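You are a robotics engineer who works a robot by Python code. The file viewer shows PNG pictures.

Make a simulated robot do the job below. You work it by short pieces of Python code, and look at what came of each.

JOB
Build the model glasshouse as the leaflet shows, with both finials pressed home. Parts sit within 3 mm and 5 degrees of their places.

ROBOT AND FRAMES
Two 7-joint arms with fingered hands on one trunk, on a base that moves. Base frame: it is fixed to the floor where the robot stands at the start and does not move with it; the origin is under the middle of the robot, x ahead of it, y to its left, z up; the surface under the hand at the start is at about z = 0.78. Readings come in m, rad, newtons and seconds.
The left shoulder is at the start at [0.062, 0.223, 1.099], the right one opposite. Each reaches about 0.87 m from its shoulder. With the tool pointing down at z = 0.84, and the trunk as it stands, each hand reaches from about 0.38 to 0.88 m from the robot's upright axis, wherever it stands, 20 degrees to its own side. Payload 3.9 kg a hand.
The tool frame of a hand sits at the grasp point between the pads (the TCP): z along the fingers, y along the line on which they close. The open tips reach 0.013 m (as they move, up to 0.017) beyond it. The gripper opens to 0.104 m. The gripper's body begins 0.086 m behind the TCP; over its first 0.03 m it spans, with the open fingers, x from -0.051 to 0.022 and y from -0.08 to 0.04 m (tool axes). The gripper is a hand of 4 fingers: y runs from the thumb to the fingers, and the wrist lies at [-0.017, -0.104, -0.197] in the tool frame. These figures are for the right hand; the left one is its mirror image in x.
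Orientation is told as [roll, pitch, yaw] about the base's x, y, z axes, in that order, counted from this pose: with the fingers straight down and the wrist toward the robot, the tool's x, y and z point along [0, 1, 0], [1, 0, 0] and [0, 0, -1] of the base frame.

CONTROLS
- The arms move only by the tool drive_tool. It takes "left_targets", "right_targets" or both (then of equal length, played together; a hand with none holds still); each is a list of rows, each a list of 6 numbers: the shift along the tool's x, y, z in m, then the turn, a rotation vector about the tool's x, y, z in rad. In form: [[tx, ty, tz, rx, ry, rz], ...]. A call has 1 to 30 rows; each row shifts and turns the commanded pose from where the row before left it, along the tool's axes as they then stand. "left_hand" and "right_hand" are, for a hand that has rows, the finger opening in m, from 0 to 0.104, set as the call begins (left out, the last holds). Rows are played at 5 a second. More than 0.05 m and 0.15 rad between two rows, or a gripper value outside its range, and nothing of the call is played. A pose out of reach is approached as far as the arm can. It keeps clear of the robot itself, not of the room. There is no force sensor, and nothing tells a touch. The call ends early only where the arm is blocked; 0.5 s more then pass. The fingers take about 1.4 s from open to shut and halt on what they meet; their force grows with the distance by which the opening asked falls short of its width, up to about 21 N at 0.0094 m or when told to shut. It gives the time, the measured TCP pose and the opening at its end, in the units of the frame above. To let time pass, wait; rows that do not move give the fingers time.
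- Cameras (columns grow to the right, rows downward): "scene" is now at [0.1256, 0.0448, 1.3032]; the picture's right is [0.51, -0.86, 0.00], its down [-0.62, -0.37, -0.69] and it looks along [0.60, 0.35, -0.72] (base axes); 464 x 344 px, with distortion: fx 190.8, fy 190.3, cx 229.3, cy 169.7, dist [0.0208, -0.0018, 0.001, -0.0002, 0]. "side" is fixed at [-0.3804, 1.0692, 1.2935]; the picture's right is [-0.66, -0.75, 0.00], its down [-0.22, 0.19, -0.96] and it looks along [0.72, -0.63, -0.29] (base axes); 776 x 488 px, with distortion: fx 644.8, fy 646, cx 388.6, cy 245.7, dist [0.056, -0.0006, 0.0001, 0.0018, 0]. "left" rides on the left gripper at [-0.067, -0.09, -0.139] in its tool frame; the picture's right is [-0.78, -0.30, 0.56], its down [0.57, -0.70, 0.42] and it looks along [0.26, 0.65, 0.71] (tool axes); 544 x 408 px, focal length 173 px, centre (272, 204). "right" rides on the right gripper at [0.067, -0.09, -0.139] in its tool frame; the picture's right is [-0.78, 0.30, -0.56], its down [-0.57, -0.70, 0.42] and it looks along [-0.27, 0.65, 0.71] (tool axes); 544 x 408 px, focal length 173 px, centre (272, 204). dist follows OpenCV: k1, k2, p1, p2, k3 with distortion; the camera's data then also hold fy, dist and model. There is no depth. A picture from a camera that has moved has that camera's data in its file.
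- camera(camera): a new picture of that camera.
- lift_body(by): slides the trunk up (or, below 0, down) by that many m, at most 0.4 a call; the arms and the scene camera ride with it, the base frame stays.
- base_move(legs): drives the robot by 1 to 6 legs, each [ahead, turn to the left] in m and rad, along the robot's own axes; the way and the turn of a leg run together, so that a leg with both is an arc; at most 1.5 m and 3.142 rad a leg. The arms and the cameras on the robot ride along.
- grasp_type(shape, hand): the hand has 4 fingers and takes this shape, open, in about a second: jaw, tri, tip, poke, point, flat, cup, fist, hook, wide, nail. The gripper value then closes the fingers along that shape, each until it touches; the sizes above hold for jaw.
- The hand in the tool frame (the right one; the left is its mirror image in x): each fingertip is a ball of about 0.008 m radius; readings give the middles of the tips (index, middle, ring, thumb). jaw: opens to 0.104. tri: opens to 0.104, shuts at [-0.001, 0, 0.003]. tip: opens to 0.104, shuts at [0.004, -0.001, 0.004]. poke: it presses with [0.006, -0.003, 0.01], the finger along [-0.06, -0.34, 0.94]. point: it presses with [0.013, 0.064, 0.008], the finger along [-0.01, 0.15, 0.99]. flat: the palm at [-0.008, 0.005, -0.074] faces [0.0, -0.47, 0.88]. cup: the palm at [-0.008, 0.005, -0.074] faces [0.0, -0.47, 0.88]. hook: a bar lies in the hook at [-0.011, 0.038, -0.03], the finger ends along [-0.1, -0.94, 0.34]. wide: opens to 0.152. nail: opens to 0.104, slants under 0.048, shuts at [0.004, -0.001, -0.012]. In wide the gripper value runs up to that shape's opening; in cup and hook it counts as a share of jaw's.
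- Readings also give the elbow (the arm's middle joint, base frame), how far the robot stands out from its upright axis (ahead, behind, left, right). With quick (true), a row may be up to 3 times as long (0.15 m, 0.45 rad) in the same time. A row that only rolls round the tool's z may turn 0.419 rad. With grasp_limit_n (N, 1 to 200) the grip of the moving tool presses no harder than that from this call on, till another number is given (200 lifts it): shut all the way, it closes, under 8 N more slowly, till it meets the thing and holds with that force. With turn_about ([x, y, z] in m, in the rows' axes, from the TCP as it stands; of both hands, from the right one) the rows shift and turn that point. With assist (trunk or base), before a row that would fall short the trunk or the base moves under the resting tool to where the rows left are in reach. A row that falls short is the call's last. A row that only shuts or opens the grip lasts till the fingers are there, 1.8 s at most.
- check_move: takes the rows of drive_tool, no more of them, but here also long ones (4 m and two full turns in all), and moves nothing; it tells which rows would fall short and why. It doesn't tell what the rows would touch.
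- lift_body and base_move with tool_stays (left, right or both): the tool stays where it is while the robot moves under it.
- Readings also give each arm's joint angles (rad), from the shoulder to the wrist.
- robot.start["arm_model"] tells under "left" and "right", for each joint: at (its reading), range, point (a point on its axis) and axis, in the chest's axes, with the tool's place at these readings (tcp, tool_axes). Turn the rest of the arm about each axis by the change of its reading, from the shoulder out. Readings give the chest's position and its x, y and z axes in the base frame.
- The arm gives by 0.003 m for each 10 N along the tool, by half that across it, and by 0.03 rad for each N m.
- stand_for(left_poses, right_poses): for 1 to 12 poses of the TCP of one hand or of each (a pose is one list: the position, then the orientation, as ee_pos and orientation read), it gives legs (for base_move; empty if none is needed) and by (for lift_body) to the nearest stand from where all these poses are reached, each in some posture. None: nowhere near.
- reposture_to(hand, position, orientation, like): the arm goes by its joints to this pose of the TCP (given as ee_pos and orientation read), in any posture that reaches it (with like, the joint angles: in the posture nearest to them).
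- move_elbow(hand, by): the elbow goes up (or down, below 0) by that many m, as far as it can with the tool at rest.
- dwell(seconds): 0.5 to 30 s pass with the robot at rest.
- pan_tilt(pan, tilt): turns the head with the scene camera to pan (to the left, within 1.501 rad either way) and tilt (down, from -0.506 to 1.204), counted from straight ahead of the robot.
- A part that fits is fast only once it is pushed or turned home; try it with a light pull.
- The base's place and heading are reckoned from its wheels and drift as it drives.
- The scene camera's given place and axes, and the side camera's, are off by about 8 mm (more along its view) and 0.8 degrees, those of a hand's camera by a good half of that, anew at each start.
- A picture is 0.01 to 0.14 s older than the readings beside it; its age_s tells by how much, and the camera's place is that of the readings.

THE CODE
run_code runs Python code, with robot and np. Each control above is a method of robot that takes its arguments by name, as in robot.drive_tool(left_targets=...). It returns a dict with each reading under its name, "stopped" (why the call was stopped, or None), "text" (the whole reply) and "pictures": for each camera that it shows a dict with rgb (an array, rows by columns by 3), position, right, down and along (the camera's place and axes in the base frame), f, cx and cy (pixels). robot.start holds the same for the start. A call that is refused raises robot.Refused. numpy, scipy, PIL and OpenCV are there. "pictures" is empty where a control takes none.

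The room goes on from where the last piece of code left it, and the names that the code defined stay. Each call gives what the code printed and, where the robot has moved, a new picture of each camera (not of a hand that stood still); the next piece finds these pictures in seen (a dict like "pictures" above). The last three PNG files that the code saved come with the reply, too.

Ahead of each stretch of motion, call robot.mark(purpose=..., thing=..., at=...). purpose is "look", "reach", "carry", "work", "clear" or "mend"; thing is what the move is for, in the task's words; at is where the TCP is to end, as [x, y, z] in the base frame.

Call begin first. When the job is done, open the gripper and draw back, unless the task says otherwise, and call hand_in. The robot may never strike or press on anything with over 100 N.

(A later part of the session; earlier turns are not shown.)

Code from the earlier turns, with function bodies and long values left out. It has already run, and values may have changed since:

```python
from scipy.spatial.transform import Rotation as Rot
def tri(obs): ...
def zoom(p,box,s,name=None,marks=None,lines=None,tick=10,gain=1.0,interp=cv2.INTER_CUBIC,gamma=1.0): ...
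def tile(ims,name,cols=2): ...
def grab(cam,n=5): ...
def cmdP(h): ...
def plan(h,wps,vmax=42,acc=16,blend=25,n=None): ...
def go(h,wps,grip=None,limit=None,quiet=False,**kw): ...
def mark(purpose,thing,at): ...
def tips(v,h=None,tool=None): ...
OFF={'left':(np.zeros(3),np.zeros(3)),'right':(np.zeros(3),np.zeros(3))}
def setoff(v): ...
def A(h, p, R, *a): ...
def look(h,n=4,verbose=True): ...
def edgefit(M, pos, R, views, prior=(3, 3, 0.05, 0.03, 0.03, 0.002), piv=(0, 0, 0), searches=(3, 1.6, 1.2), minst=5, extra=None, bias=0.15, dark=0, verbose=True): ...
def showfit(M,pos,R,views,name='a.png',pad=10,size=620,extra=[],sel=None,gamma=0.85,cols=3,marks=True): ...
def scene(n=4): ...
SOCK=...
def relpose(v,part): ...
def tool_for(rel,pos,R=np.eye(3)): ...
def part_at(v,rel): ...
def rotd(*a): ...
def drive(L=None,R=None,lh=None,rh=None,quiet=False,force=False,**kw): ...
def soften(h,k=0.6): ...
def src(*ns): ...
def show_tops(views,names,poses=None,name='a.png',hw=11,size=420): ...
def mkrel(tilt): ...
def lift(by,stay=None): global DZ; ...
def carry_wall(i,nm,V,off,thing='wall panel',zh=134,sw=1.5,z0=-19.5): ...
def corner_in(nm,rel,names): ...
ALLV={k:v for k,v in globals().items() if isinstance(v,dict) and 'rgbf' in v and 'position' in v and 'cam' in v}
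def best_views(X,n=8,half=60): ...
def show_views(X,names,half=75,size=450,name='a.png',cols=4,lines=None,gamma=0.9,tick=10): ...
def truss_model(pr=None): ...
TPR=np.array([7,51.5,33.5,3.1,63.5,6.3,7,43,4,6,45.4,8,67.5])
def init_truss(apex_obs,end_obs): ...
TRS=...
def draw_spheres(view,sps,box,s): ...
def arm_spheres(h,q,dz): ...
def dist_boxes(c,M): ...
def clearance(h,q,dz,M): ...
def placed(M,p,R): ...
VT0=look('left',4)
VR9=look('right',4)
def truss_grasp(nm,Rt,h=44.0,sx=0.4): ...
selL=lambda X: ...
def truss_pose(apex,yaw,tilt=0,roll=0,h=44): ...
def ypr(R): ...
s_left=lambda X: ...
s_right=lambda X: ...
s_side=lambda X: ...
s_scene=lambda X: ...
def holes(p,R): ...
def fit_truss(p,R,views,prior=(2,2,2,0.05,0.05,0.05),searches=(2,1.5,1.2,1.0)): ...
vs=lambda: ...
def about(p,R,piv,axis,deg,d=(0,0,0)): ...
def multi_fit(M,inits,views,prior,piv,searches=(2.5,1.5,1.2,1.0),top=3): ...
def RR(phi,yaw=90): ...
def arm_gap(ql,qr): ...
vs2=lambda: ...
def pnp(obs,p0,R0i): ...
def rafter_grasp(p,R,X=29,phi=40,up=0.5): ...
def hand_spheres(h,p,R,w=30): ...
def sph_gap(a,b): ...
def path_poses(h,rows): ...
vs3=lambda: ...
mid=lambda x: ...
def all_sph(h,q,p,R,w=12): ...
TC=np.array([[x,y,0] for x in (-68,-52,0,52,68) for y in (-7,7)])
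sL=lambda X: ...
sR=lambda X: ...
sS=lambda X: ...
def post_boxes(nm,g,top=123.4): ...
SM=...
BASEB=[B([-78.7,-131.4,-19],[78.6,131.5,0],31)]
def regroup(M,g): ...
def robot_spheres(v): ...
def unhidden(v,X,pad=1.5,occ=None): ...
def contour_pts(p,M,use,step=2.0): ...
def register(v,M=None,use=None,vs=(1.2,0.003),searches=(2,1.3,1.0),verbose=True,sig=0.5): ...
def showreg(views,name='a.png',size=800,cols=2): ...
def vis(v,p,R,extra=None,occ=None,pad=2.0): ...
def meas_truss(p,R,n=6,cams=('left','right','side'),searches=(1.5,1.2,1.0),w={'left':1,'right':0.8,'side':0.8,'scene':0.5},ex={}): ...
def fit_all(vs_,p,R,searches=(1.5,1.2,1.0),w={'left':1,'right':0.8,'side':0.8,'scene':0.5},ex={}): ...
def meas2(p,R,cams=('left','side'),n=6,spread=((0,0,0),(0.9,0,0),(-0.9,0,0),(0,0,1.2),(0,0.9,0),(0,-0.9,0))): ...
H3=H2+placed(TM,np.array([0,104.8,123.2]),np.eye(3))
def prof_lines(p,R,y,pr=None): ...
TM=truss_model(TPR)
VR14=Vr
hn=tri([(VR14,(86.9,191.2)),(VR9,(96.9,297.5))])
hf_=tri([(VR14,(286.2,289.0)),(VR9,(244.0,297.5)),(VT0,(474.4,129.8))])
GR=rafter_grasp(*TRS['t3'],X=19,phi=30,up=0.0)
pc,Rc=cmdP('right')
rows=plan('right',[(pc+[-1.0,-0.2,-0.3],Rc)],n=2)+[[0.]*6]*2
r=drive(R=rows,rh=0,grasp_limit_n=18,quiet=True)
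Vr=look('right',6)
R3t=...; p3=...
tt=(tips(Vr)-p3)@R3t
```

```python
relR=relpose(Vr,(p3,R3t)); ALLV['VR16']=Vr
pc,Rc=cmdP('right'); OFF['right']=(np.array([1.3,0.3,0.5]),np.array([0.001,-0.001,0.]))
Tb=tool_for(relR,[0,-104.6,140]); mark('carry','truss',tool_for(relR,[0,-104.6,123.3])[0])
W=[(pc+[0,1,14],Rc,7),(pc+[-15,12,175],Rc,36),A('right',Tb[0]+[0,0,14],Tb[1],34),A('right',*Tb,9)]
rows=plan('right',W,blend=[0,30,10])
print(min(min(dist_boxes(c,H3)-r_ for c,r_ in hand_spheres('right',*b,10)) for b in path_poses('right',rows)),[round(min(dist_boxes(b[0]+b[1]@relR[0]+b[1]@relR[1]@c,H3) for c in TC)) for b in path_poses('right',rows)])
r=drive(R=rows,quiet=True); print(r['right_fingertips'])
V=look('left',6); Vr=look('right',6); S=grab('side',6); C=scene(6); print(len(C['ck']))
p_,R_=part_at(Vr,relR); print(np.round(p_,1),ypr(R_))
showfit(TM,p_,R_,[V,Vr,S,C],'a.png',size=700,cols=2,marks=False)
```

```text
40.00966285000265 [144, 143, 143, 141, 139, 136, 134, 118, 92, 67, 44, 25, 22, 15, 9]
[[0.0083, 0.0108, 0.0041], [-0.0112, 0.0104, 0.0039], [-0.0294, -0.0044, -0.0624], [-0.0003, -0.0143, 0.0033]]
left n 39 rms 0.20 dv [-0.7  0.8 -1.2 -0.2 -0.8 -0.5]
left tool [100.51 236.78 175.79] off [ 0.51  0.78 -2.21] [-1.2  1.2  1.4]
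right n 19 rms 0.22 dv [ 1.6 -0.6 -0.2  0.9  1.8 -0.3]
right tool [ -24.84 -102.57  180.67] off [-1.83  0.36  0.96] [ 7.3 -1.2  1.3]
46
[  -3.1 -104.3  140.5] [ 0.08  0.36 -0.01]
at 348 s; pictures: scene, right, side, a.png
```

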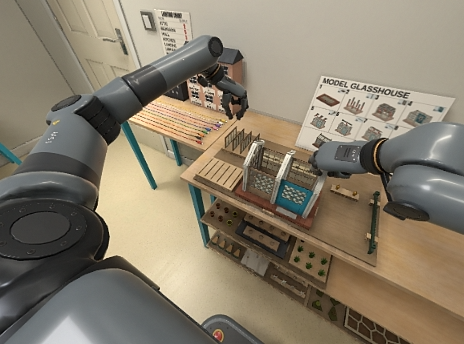

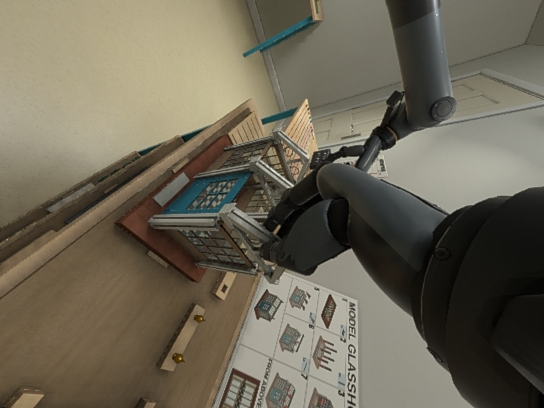

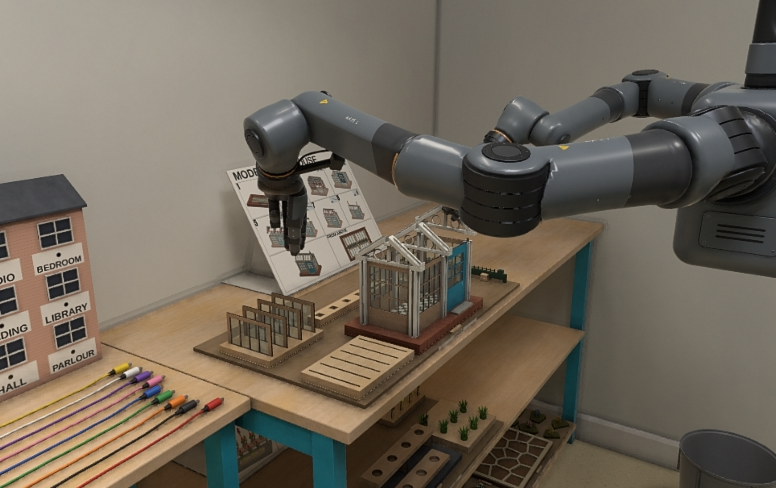

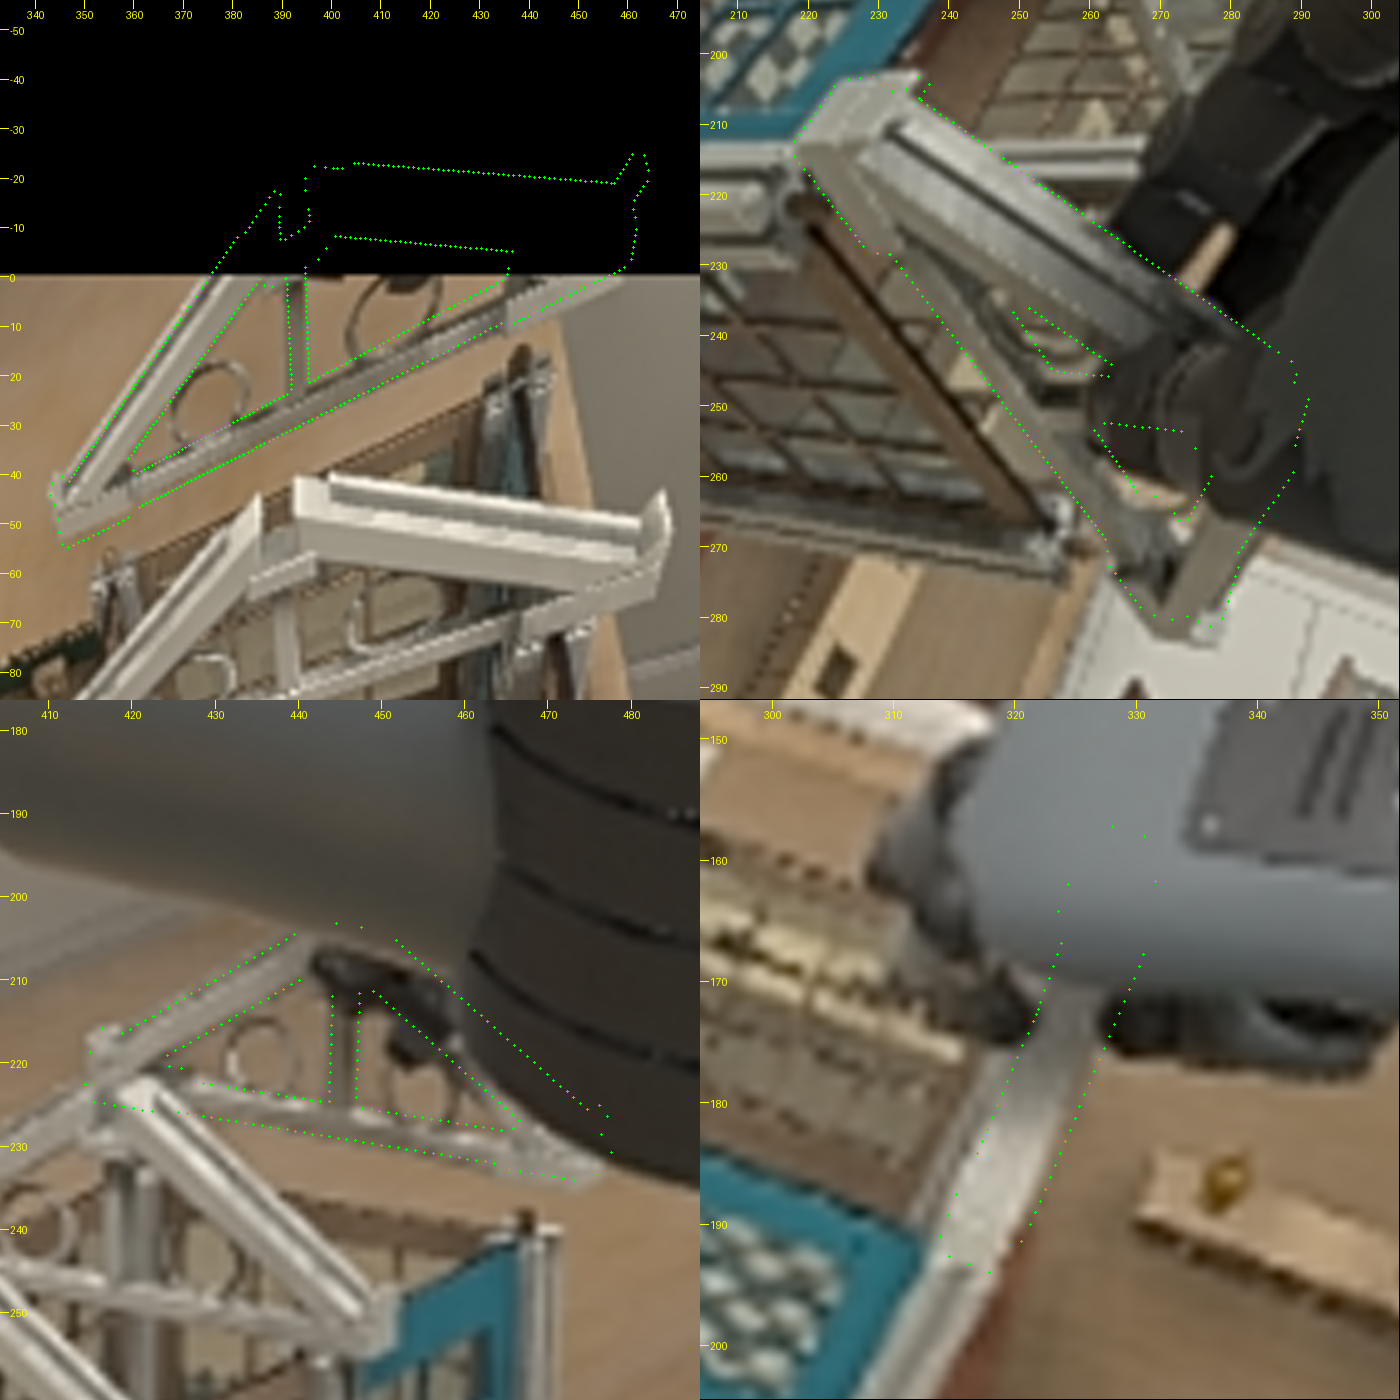

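```python
OCC=regroup(placed(TM,np.array([0.3,0,123.3]),np.eye(3)),40)+regroup(placed(TM,np.array([0.1,104.8,123.2]),np.eye(3)),42)
USE=set(range(20,26))|{40,42}
held=regroup(placed(TM,p_,R_),41)
for v_,vs_ in ((V,(1.2,0.003)),(Vr,(0.9,0.002)),(S,(0.5,0.001)),(C,(1.5,0.003))):
    print(np.round(v_['dv']*[1,1,1,1e3,1e3,1e3],1)); register(v_,SM+BASEB+OCC+held,vs=vs_)
show_tops([V,Vr,S,C],['NR','FR'],name='b.png',size=400)
W_={'left':0.8,'right':1,'side':0.8,'scene':0.6}
def fitm(views,p,R,spread=((0,0,0),(1.2,0,0),(-1.2,0,0),(0,0,1.2),(0,1.2,0),(0,-1.2,0)),yaws=(0,),top=2):
    vw=[(v,vis(v,p,R),W_[v['cam']]) for v in views]
    out=multi_fit(TM,[(p+d,rotd(0,0,y)@R) for d in np.array(spread,float) for y in yaws],vw,(2,2,2,0.03,0.03,0.03),(0,0,30),searches=(2,1.5,1.2,1.0),top=top)
    for sc,p1,R1 in out: print([v['cam'] for v in views],round(sc,1),np.round(p1,2),ypr(R1),np.round(holes(p1,R1),1).tolist())
    return edgefit(TM,*out[0][1:],vw,prior=(2,2,2,0.03,0.03,0.03),piv=(0,0,30),searches=(1.0,),verbose=False)
pa,Ra=fitm([V,Vr,S,C],p_,R_,yaws=(0,-2))
fitm([V,S,C],pa,Ra,top=1); fitm([Vr,S],pa,Ra,top=1); fitm([V,Vr],pa,Ra,top=1); pa,Ra=fitm([V,Vr,S,C],pa,Ra,top=1)
showfit(TM,pa,Ra,[V,Vr,S,C],'a.png',size=700,cols=2)
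```

```text
[-0.7  0.8 -1.2 -0.2 -0.8 -0.5]
reg left 602 med 0.48 bias -0.11 dv [-0.8  1.  -1.1  0.4 -0.5 -0.2]
[ 1.6 -0.6 -0.2  0.9  1.8 -0.3]
reg right 292 med 0.24 bias 0.07 dv [ 0.7 -1.   0.9 -0.   2.8  0.4]
[0. 0. 0. 0. 0. 0.]
reg side 348 med 0.21 bias -0.03 dv [ 0.2  0.1  0.1 -0.2 -0.3  0.5]
[-0.3  0.  -0.5 -0.1 -0.2 -0.8]
reg scene 99 med 0.10 bias -0.05 dv [ 0.4  0.4  0.5  0.5 -0.4  1.1]
['left', 'right', 'side', 'scene'] 196.1 [  -2.   -104.64  139.69] [-1.84 -0.15 -1.33] [[-54.4, -103.0, 138.5], [50.4, -106.3, 140.9]]
['left', 'right', 'side', 'scene'] 194.2 [  -2.01 -104.65  139.69] [-1.84 -0.15 -1.36] [[-54.4, -103.0, 138.5], [50.4, -106.3, 140.9]]
['left', 'side', 'scene'] 140.0 [  -1.77 -105.61  139.31] [-2.71 -0.94 -1.  ] [[-54.2, -103.1, 138.4], [50.6, -108.1, 140.2]]
['right', 'side'] 95.6 [  -2.08 -104.27  139.33] [-1.78  0.28 -1.46] [[-54.5, -102.6, 138.0], [50.3, -105.9, 140.7]]
['left', 'right'] 154.0 [  -2.22 -104.72  139.74] [-1.97  0.12 -1.5 ] [[-54.6, -102.9, 138.4], [50.2, -106.5, 141.1]]
['left', 'right', 'side', 'scene'] 199.1 [  -1.99 -104.67  139.69] [-1.87 -0.18 -1.37] [[-54.4, -103.0, 138.4], [50.4, -106.4, 140.9]]
at 348 s; pictures: b.png, a.png
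```

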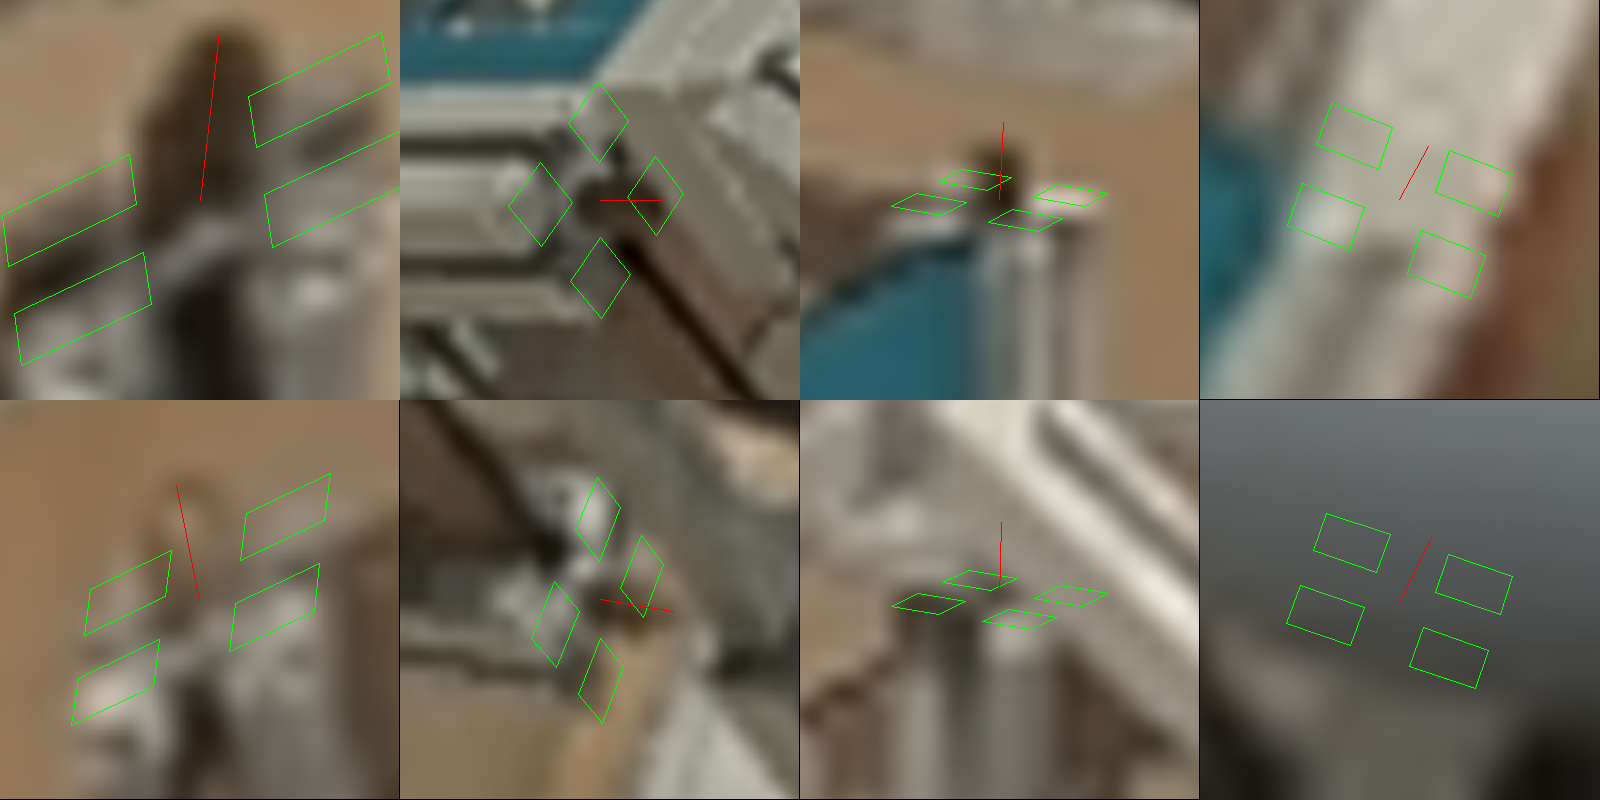

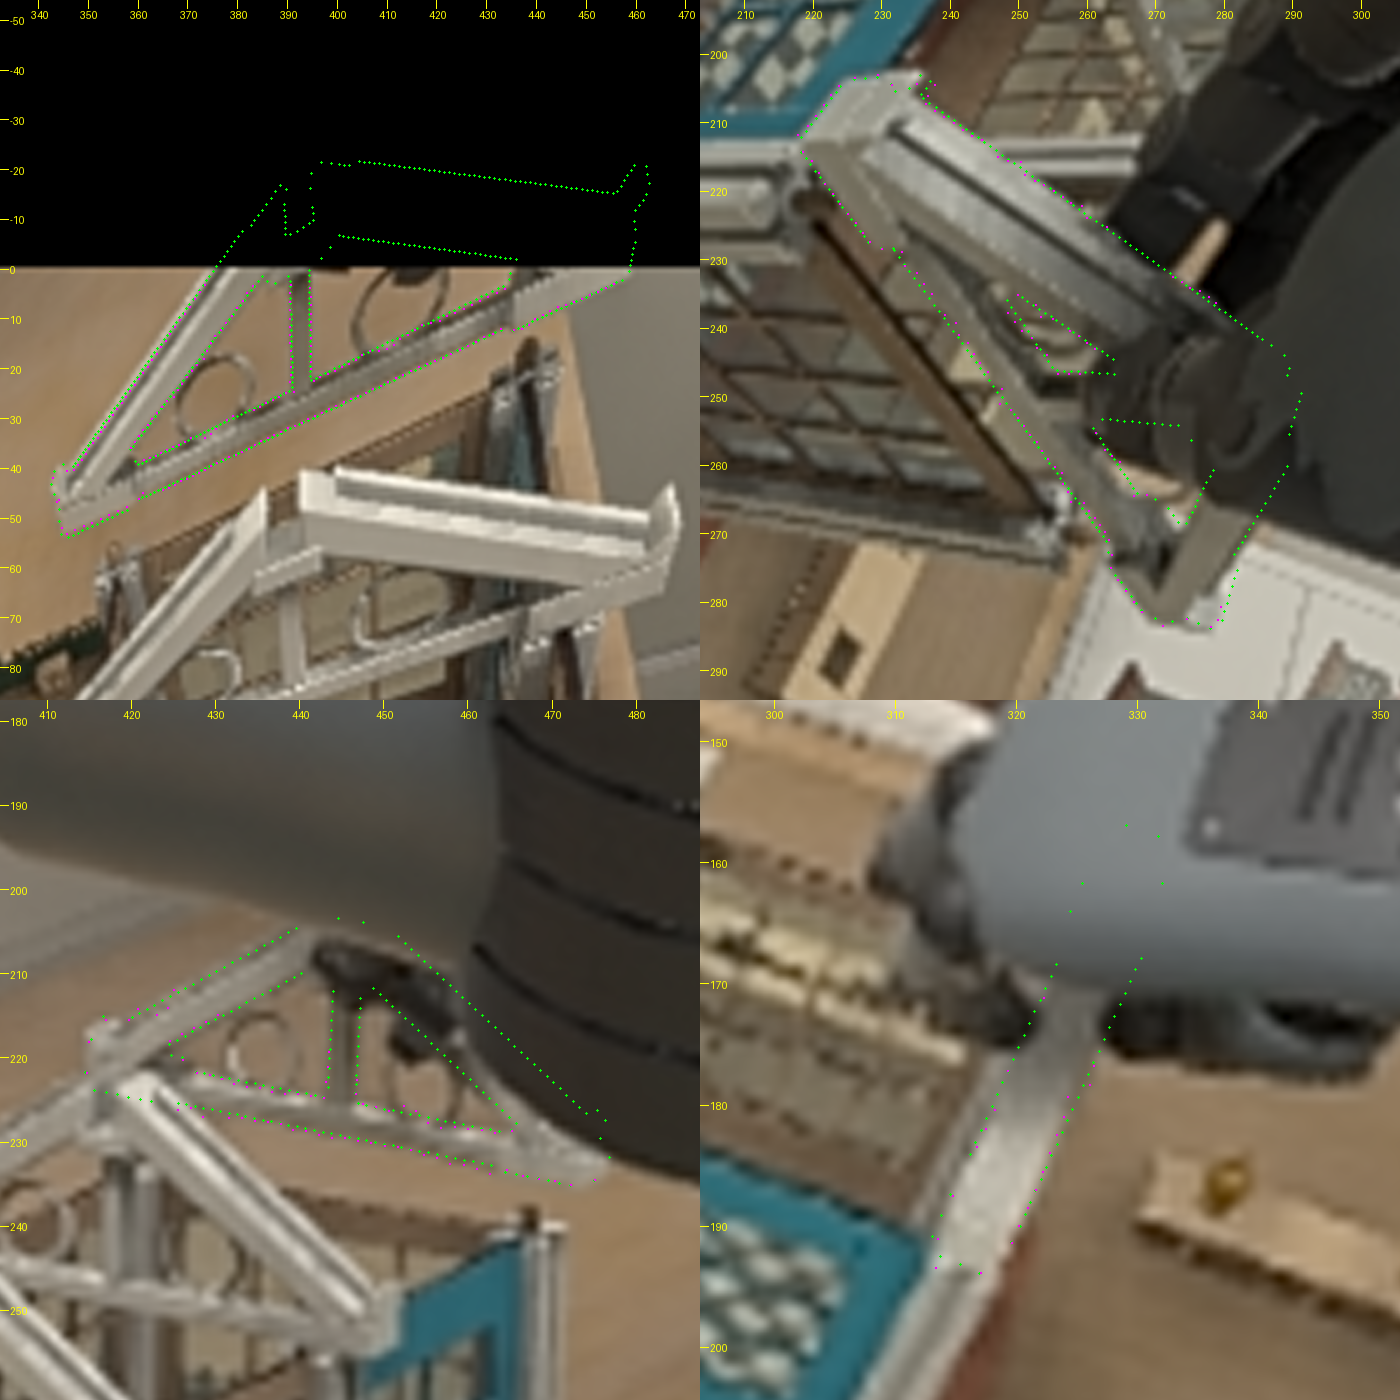

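```python
setoff(Vr); relR=relpose(Vr,(pa,Ra))
def all_views(p,R,M=None,cams=('left','right','side','scene'),n=6):
    out=[]; held=regroup(placed(TM if M is None else M,p,R),41)
    for c in cams:
        v=look(c,n,verbose=False) if c in('left','right') else (grab('side',n) if c=='side' else scene(n))
        register(v,SM+BASEB+OCC+held,vs={'left':(1.2,0.003),'right':(0.9,0.002),'side':(0.5,0.001),'scene':(1.5,0.003)}[c],verbose=False); out.append(v)
    return out
goal=np.array([-0.05,-104.6,133.6])
r=go('right',[A('right',*tool_for(relR,goal))],vmax=5,acc=4,quiet=True); print(r['right_fingertips'])
V,Vr,S,C=all_views(goal,np.eye(3)); setoff(Vr)
p_,R_=part_at(Vr,relR); print(np.round(p_,2),ypr(R_))
pa,Ra=fitm([V,Vr,S,C],p_,R_); fitm([V,S,C],pa,Ra,top=1); pa,Ra=fitm([V,Vr,S,C],pa,Ra,top=1)
showfit(TM,pa,Ra,[V,Vr,S,C],'a.png',size=700,cols=2)
```

```text
right tool [ -24.64 -101.95  179.51] off [-1.63  0.98 -0.19] [ 8.1 -1.7  0.2]
[[0.0083, 0.0108, 0.0041], [-0.0112, 0.0104, 0.0039], [-0.0305, -0.0042, -0.0638], [-0.0003, -0.0143, 0.0033]]
left tool [100.37 236.83 175.45] off [ 0.37  0.83 -2.55] [-2.   1.1  1.5]
right tool [ -19.69 -101.8   174.13] off [ 0.48  1.94 -0.01] [ 0.8 -2.1  1.6]
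right tool [ -20.14 -102.14  174.18] off [0.03 1.6  0.04] [ 2.2 -1.9  0.1]
[   1.62 -104.23  133.85] [-0.   -0.34 -0.01]
['left', 'right', 'side', 'scene'] 213.5 [   1.49 -104.56  134.24] [-0.85  0.26 -1.  ] [[-50.9, -103.8, 133.3], [53.9, -105.3, 135.1]]
['left', 'right', 'side', 'scene'] 211.8 [   1.81 -106.07  133.63] [-2.33 -1.77 -0.36] [[-50.6, -103.9, 133.3], [54.2, -108.2, 134.0]]
['left', 'side', 'scene'] 155.4 [   1.77 -107.59  132.94] [-3.84 -1.26  0.27] [[-50.6, -104.1, 133.2], [54.1, -111.1, 132.7]]
['left', 'right', 'side', 'scene'] 211.5 [   1.86 -106.05  133.64] [-2.3  -1.84 -0.36] [[-50.5, -104.0, 133.3], [54.3, -108.1, 134.0]]
at 349 s; pictures: scene, right, side, a.png
```

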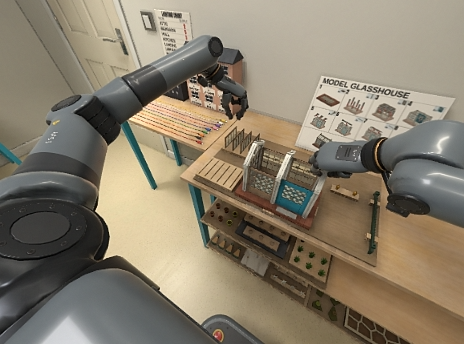

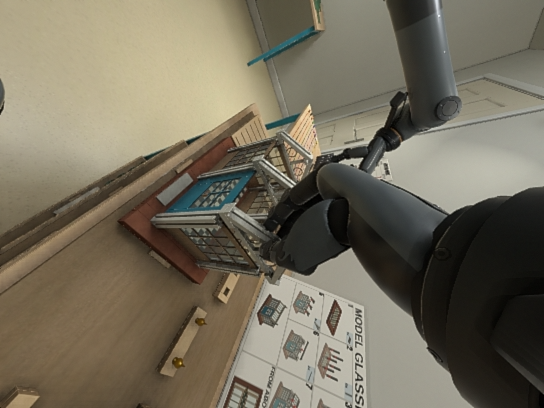

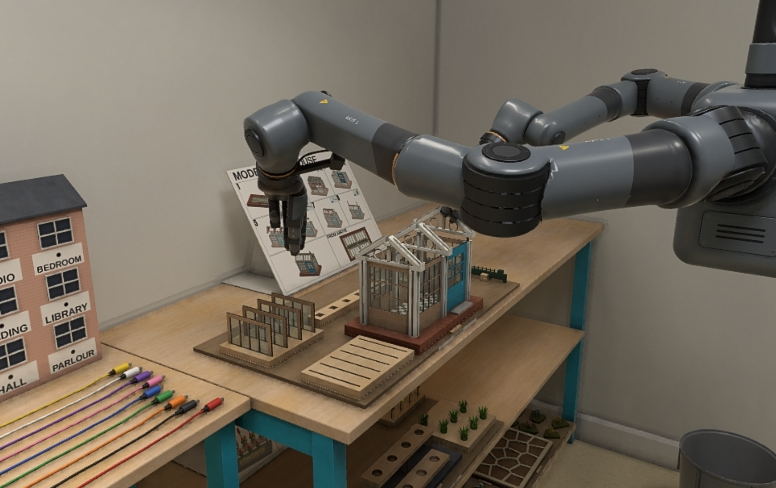

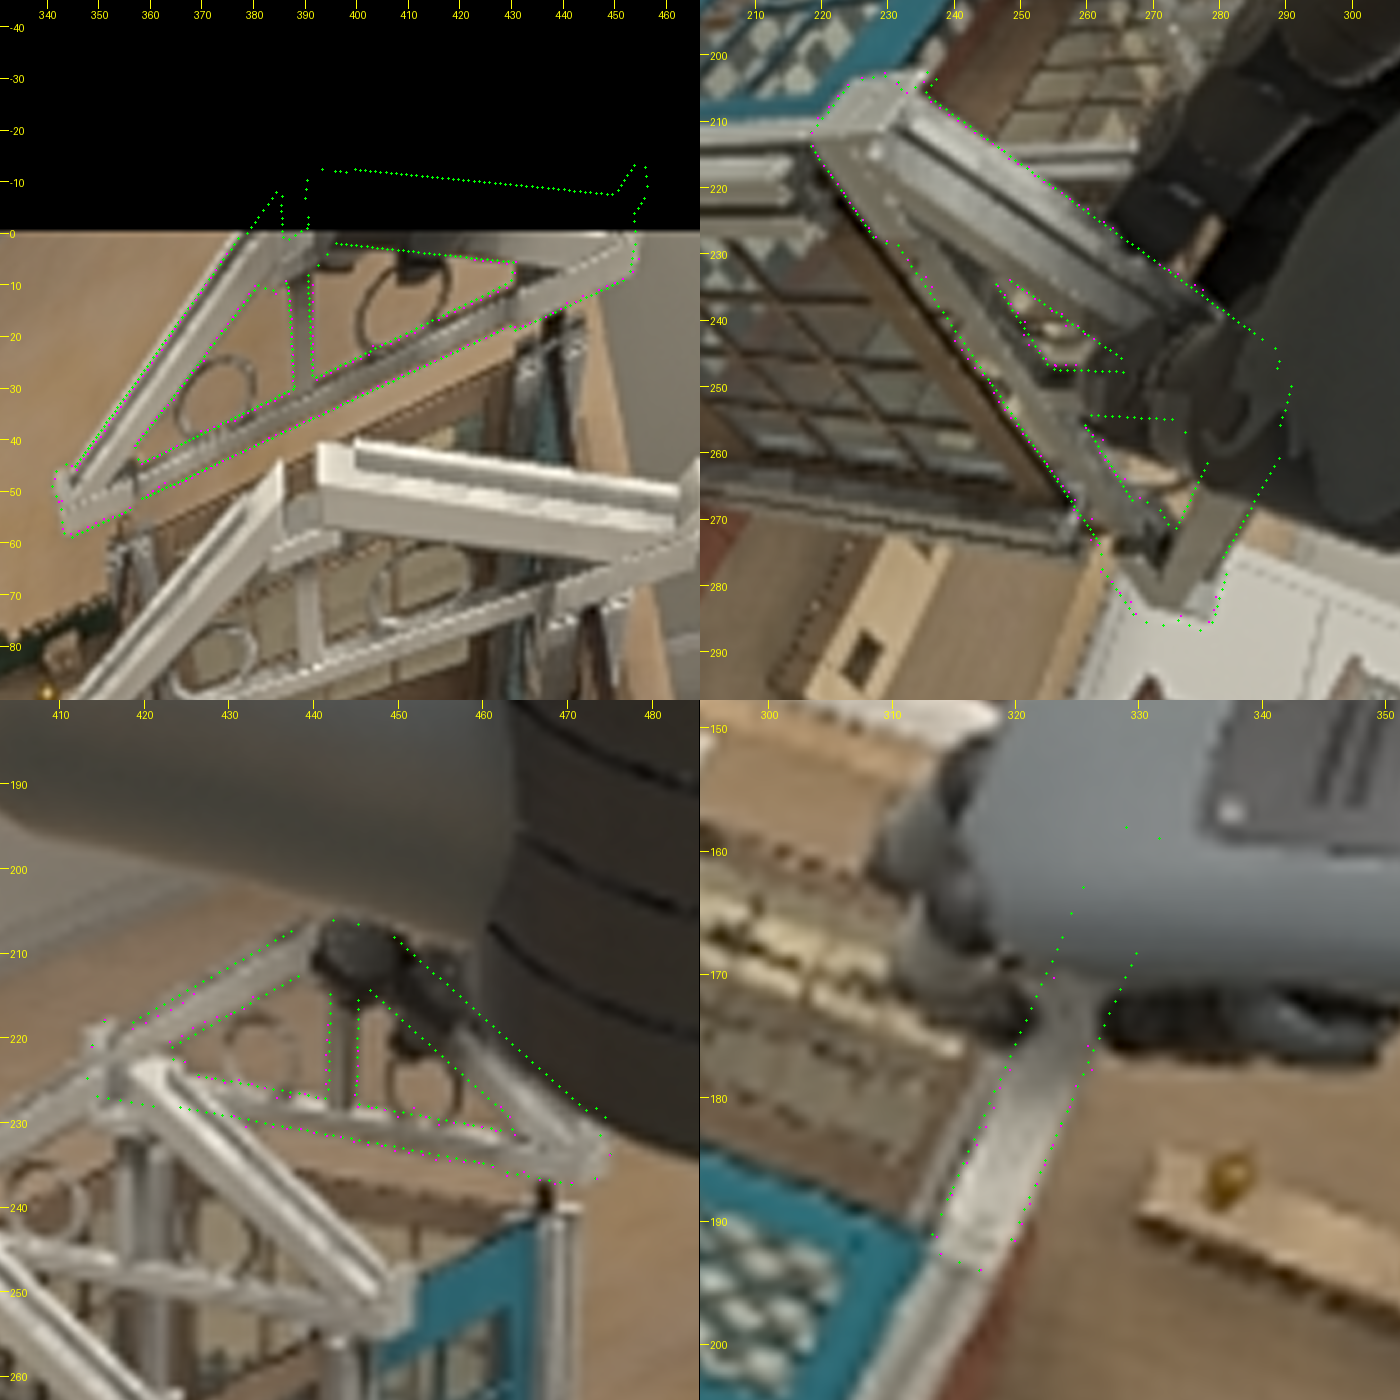

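```python
exL=lambda X:((np.abs(X[:,0])<3)&(X[:,2]>7))|(np.abs(X[:,0])>66.5)
def fitx(views,p,R,ex,spread=((0,0,0),(0,0,1),(0,1.,0),(0,-1.,0)),yaws=(0,-1,1),top=3):
    vw=[(v,vis(v,p,R,ex.get(v['cam'])),W_[v['cam']]) for v in views]
    out=multi_fit(TM,[(p+d,rotd(0,0,y)@R) for d in np.array(spread,float) for y in yaws],vw,(2,2,2,0.03,0.03,0.03),(0,0,30),searches=(1.5,1.2,1.0),top=top)
    for sc,p1,R1 in out: print([v['cam'] for v in views],round(sc,1),np.round(p1,2),ypr(R1),np.round(holes(p1,R1),1).tolist())
    return edgefit(TM,*out[0][1:],vw,prior=(2,2,2,0.03,0.03,0.03),piv=(0,0,30),searches=(1.0,),verbose=False)
pa,Ra=fitx([V,Vr,S,C],p_,R_,{'left':exL})
fitx([Vr,S,C],p_,R_,{}); pa,Ra=fitx([V,Vr,S,C],pa,Ra,{'left':exL},top=1)
tops=[np.r_[SOCK[nm],123.2]+np.array([[a*x0,b*y0,0] for x0,y0 in((2.2,2.2),(7,2.2),(7,7),(2.2,7),(2.2,2.2))]) for nm in('NR','FR') for a in(-1,1) for b in(-1,1)]
edge=[(np.array([[-49.5,-106.1,122.4],[49.5,-106.1,122.4]]),(255,0,0)),(np.array([[59.4,-111.6,60],[59.4,-111.6,123.2]]),(255,0,0)),(np.array([[45.4,-111.6,60],[45.4,-111.6,123.2]]),(255,0,0))]
showfit(TM,pa,Ra,[Vr],'a.png',size=1100,extra=tops+edge,pad=14,gamma=0.7)
```

```text
['left', 'right', 'side', 'scene'] 130.0 [   1.55 -105.74  133.27] [-1.95 -1.77 -0.1 ] [[-50.9, -104.0, 133.2], [54.0, -107.5, 133.4]]
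['left', 'right', 'side', 'scene'] 129.9 [   1.54 -105.74  133.28] [-1.95 -1.72 -0.06] [[-50.9, -104.0, 133.2], [54.0, -107.5, 133.3]]
['left', 'right', 'side', 'scene'] 128.5 [   1.99 -104.09  134.12] [-0.78  0.65 -1.32] [[-50.4, -103.4, 132.9], [54.4, -104.8, 135.3]]
['right', 'side', 'scene'] 117.0 [   1.47 -105.72  133.22] [-1.86 -1.81  0.05] [[-50.9, -104.0, 133.3], [53.9, -107.4, 133.2]]
['right', 'side', 'scene'] 116.9 [   1.47 -105.75  133.22] [-1.84 -1.92  0.06] [[-51.0, -104.1, 133.3], [53.9, -107.4, 133.2]]
['right', 'side', 'scene'] 113.3 [   1.91 -104.17  134.08] [-0.79  0.5  -1.22] [[-50.5, -103.4, 133.0], [54.3, -104.9, 135.2]]
['left', 'right', 'side', 'scene'] 132.1 [   1.53 -105.89  133.24] [-2.07 -2.04 -0.03] [[-50.9, -104.0, 133.2], [53.9, -107.8, 133.3]]
at 349 s; pictures: a.png
```

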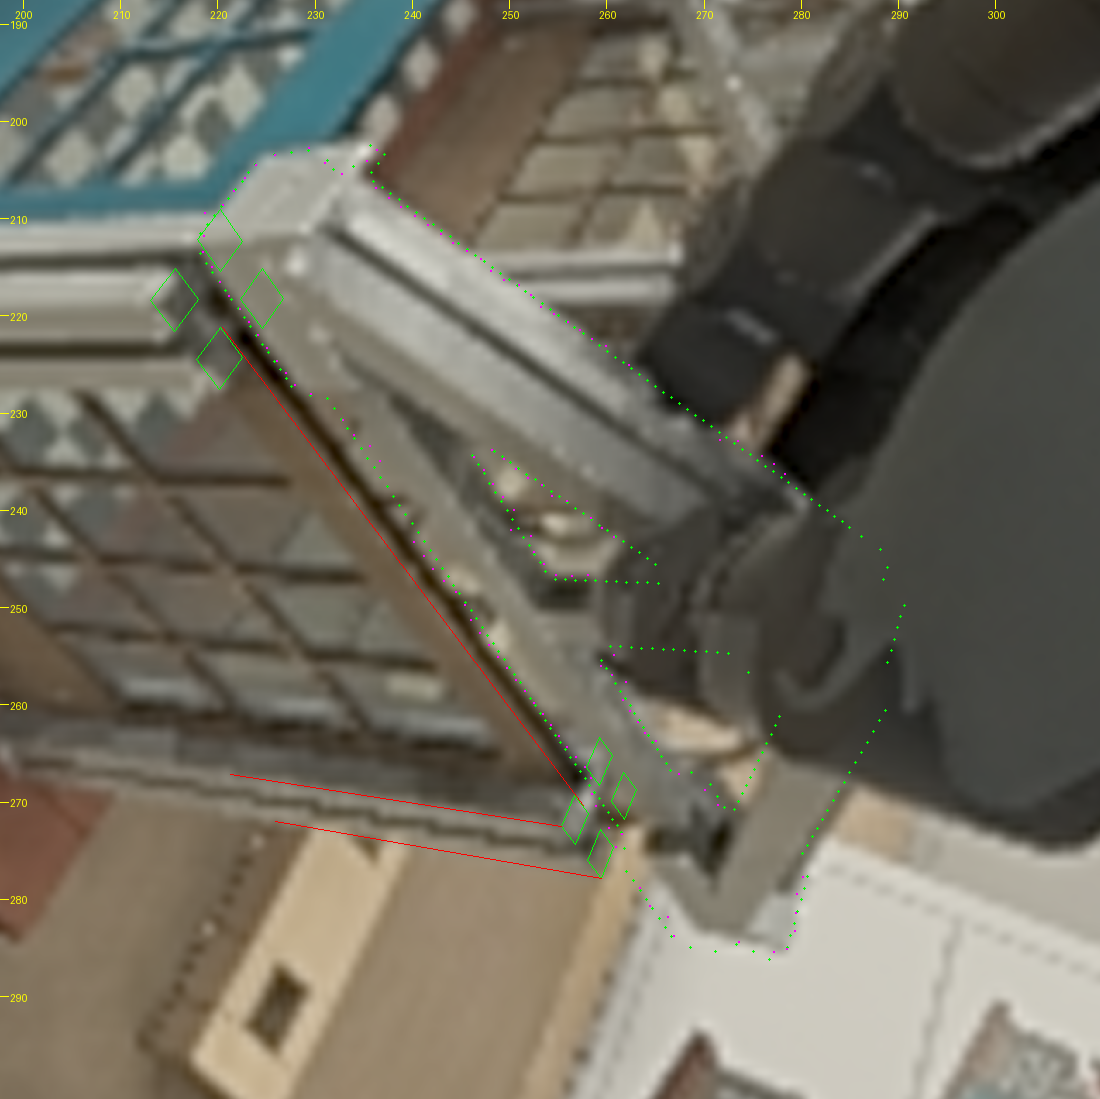

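```python
def outline(p,R,col):
    w,za,ang,s,xe,hl,tr,zs,wt,ht,xf,hf,xo=TPR; t=np.tan(np.radians(ang)); o=[]
    for y in(-7,):
        for sg in(1,-1):
            o.append((np.array([[sg*xf,y,8],[sg*xf,y,0],[sg*xo,y,0],[sg*xo,y,8],[sg*68.3,y,15.9],[sg*66.97,y,16.8],[sg*63.5,y,11.6],[sg*20,y,za-(20-s)*t]])@R.T+p,col))
    o.append((np.array([[-xf,-wt,0],[xf,-wt,0]])@R.T+p,col)); return o
c1=(np.array([1.99,-104.09,134.12]),Rot.from_euler('ZXY',[-0.78,0.65,-1.32],degrees=True).as_matrix())
ims=[]
for cand,col in(((p_,R_),(0,255,0)),(c1,(255,0,0)),((pa,Ra),(0,0,255))):
    ims.append(zoom(Vr,(252,255,287,290),16,lines=outline(*cand,col),gamma=0.9))
for cand,col in(((p_,R_),(0,255,0)),(c1,(255,0,0)),((pa,Ra),(0,0,255))):
    ims.append(zoom(Vr,(210,198,245,233),16,lines=outline(*cand,col),gamma=0.9))
tile(ims,'a.png',3)
```

```text
at 349 s; pictures: a.png
```

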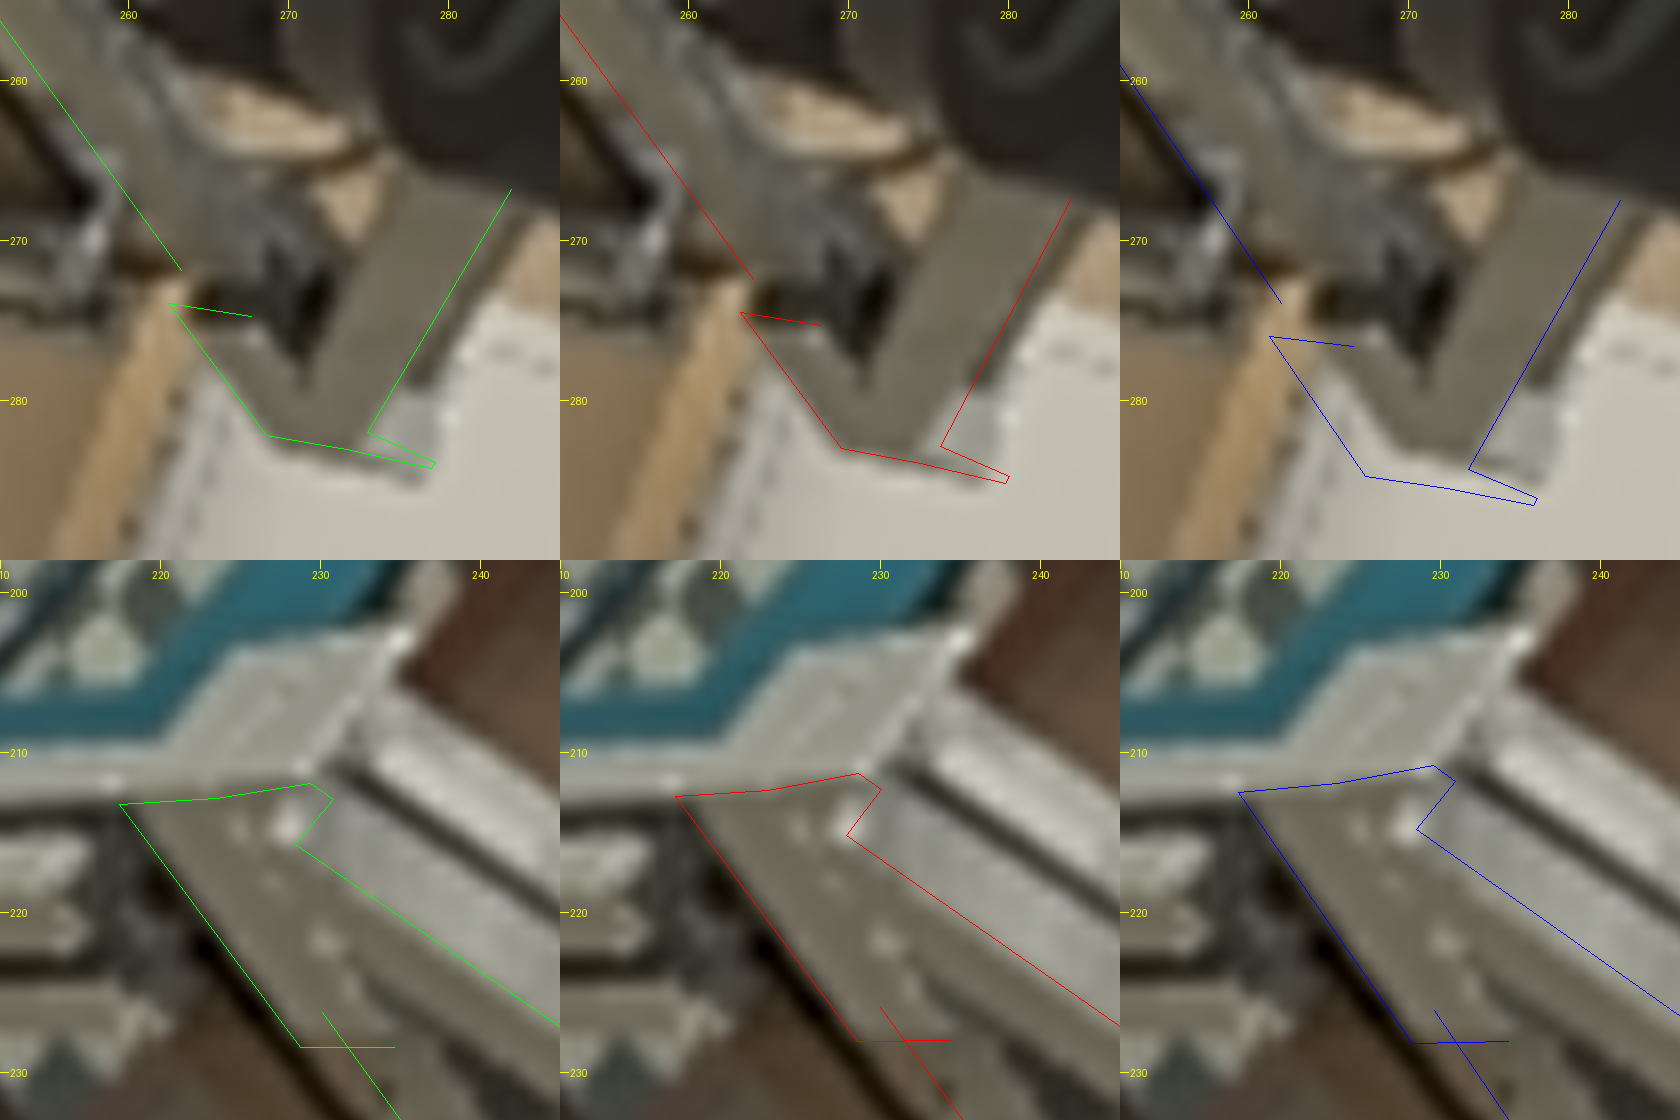

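```python
pa,Ra=np.array([1.7,-104.2,134.0]),Rot.from_euler('ZXY',[-0.75,0.3,-1.0],degrees=True).as_matrix()
relR=relpose(Vr,(pa,Ra)); goal=np.array([0.15,-104.55,132.8])
r=go('right',[A('right',*tool_for(relR,goal))],vmax=3,acc=4,quiet=True)
V,Vr,S,C=all_views(goal,np.eye(3)); setoff(Vr)
p_,R_=part_at(Vr,relR); print(np.round(p_,2),ypr(R_),np.round(holes(p_,R_),1))
vw=[(v,vis(v,p_,R_,{'left':exL}.get(v['cam'])),W_[v['cam']]) for v in (V,Vr,S,C)]
pa,Ra=edgefit(TM,p_,R_,vw,prior=(1,1,1,0.006,0.004,0.004),piv=(0,0,30),searches=(1.2,1.0,0.8)); print(np.round(holes(pa,Ra),1))
ims=[zoom(Vr,b_,16,lines=outline(pa,Ra,(255,0,0)),gamma=0.9) for b_ in((252,255,287,290),(210,198,245,233))]; tile(ims,'b.png',2)
showfit(TM,pa,Ra,[V,S,C],'a.png',size=600)
```

```text
left tool [100.31 236.52 175.49] off [ 0.31  0.52 -2.51] [-1.7  1.1  1.5]
right tool [ -20.42 -104.52  173.31] off [ 0.62 -0.36  0.  ] [ 4.2 -2.4  2.5]
right tool [ -21.03 -105.34  173.45] off [ 0.02 -1.18  0.14] [ 4.1 -2.3 -0.8]
[   0.14 -107.26  132.91] [-0.05  0.11 -0.02] [[ -52.3 -107.2  132.9]
 [  52.6 -107.3  132.9]]
fit [   1.25 -106.57  131.83] rot deg [ 0.01 -0.03 -0.35] sd [0.08 0.1  0.08] [0.22 0.11 0.1 ] [('left', 28, 0.19, 0.27), ('right', 115, 0.16, -0.04), ('side', 75, 0.19, 0.12), ('scene', 20, 0.2, -0.1)]
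[[ -51.2 -106.2  131.8]
 [  53.7 -106.9  131.9]]
at 350 s; pictures: scene, side, b.png, a.png
```

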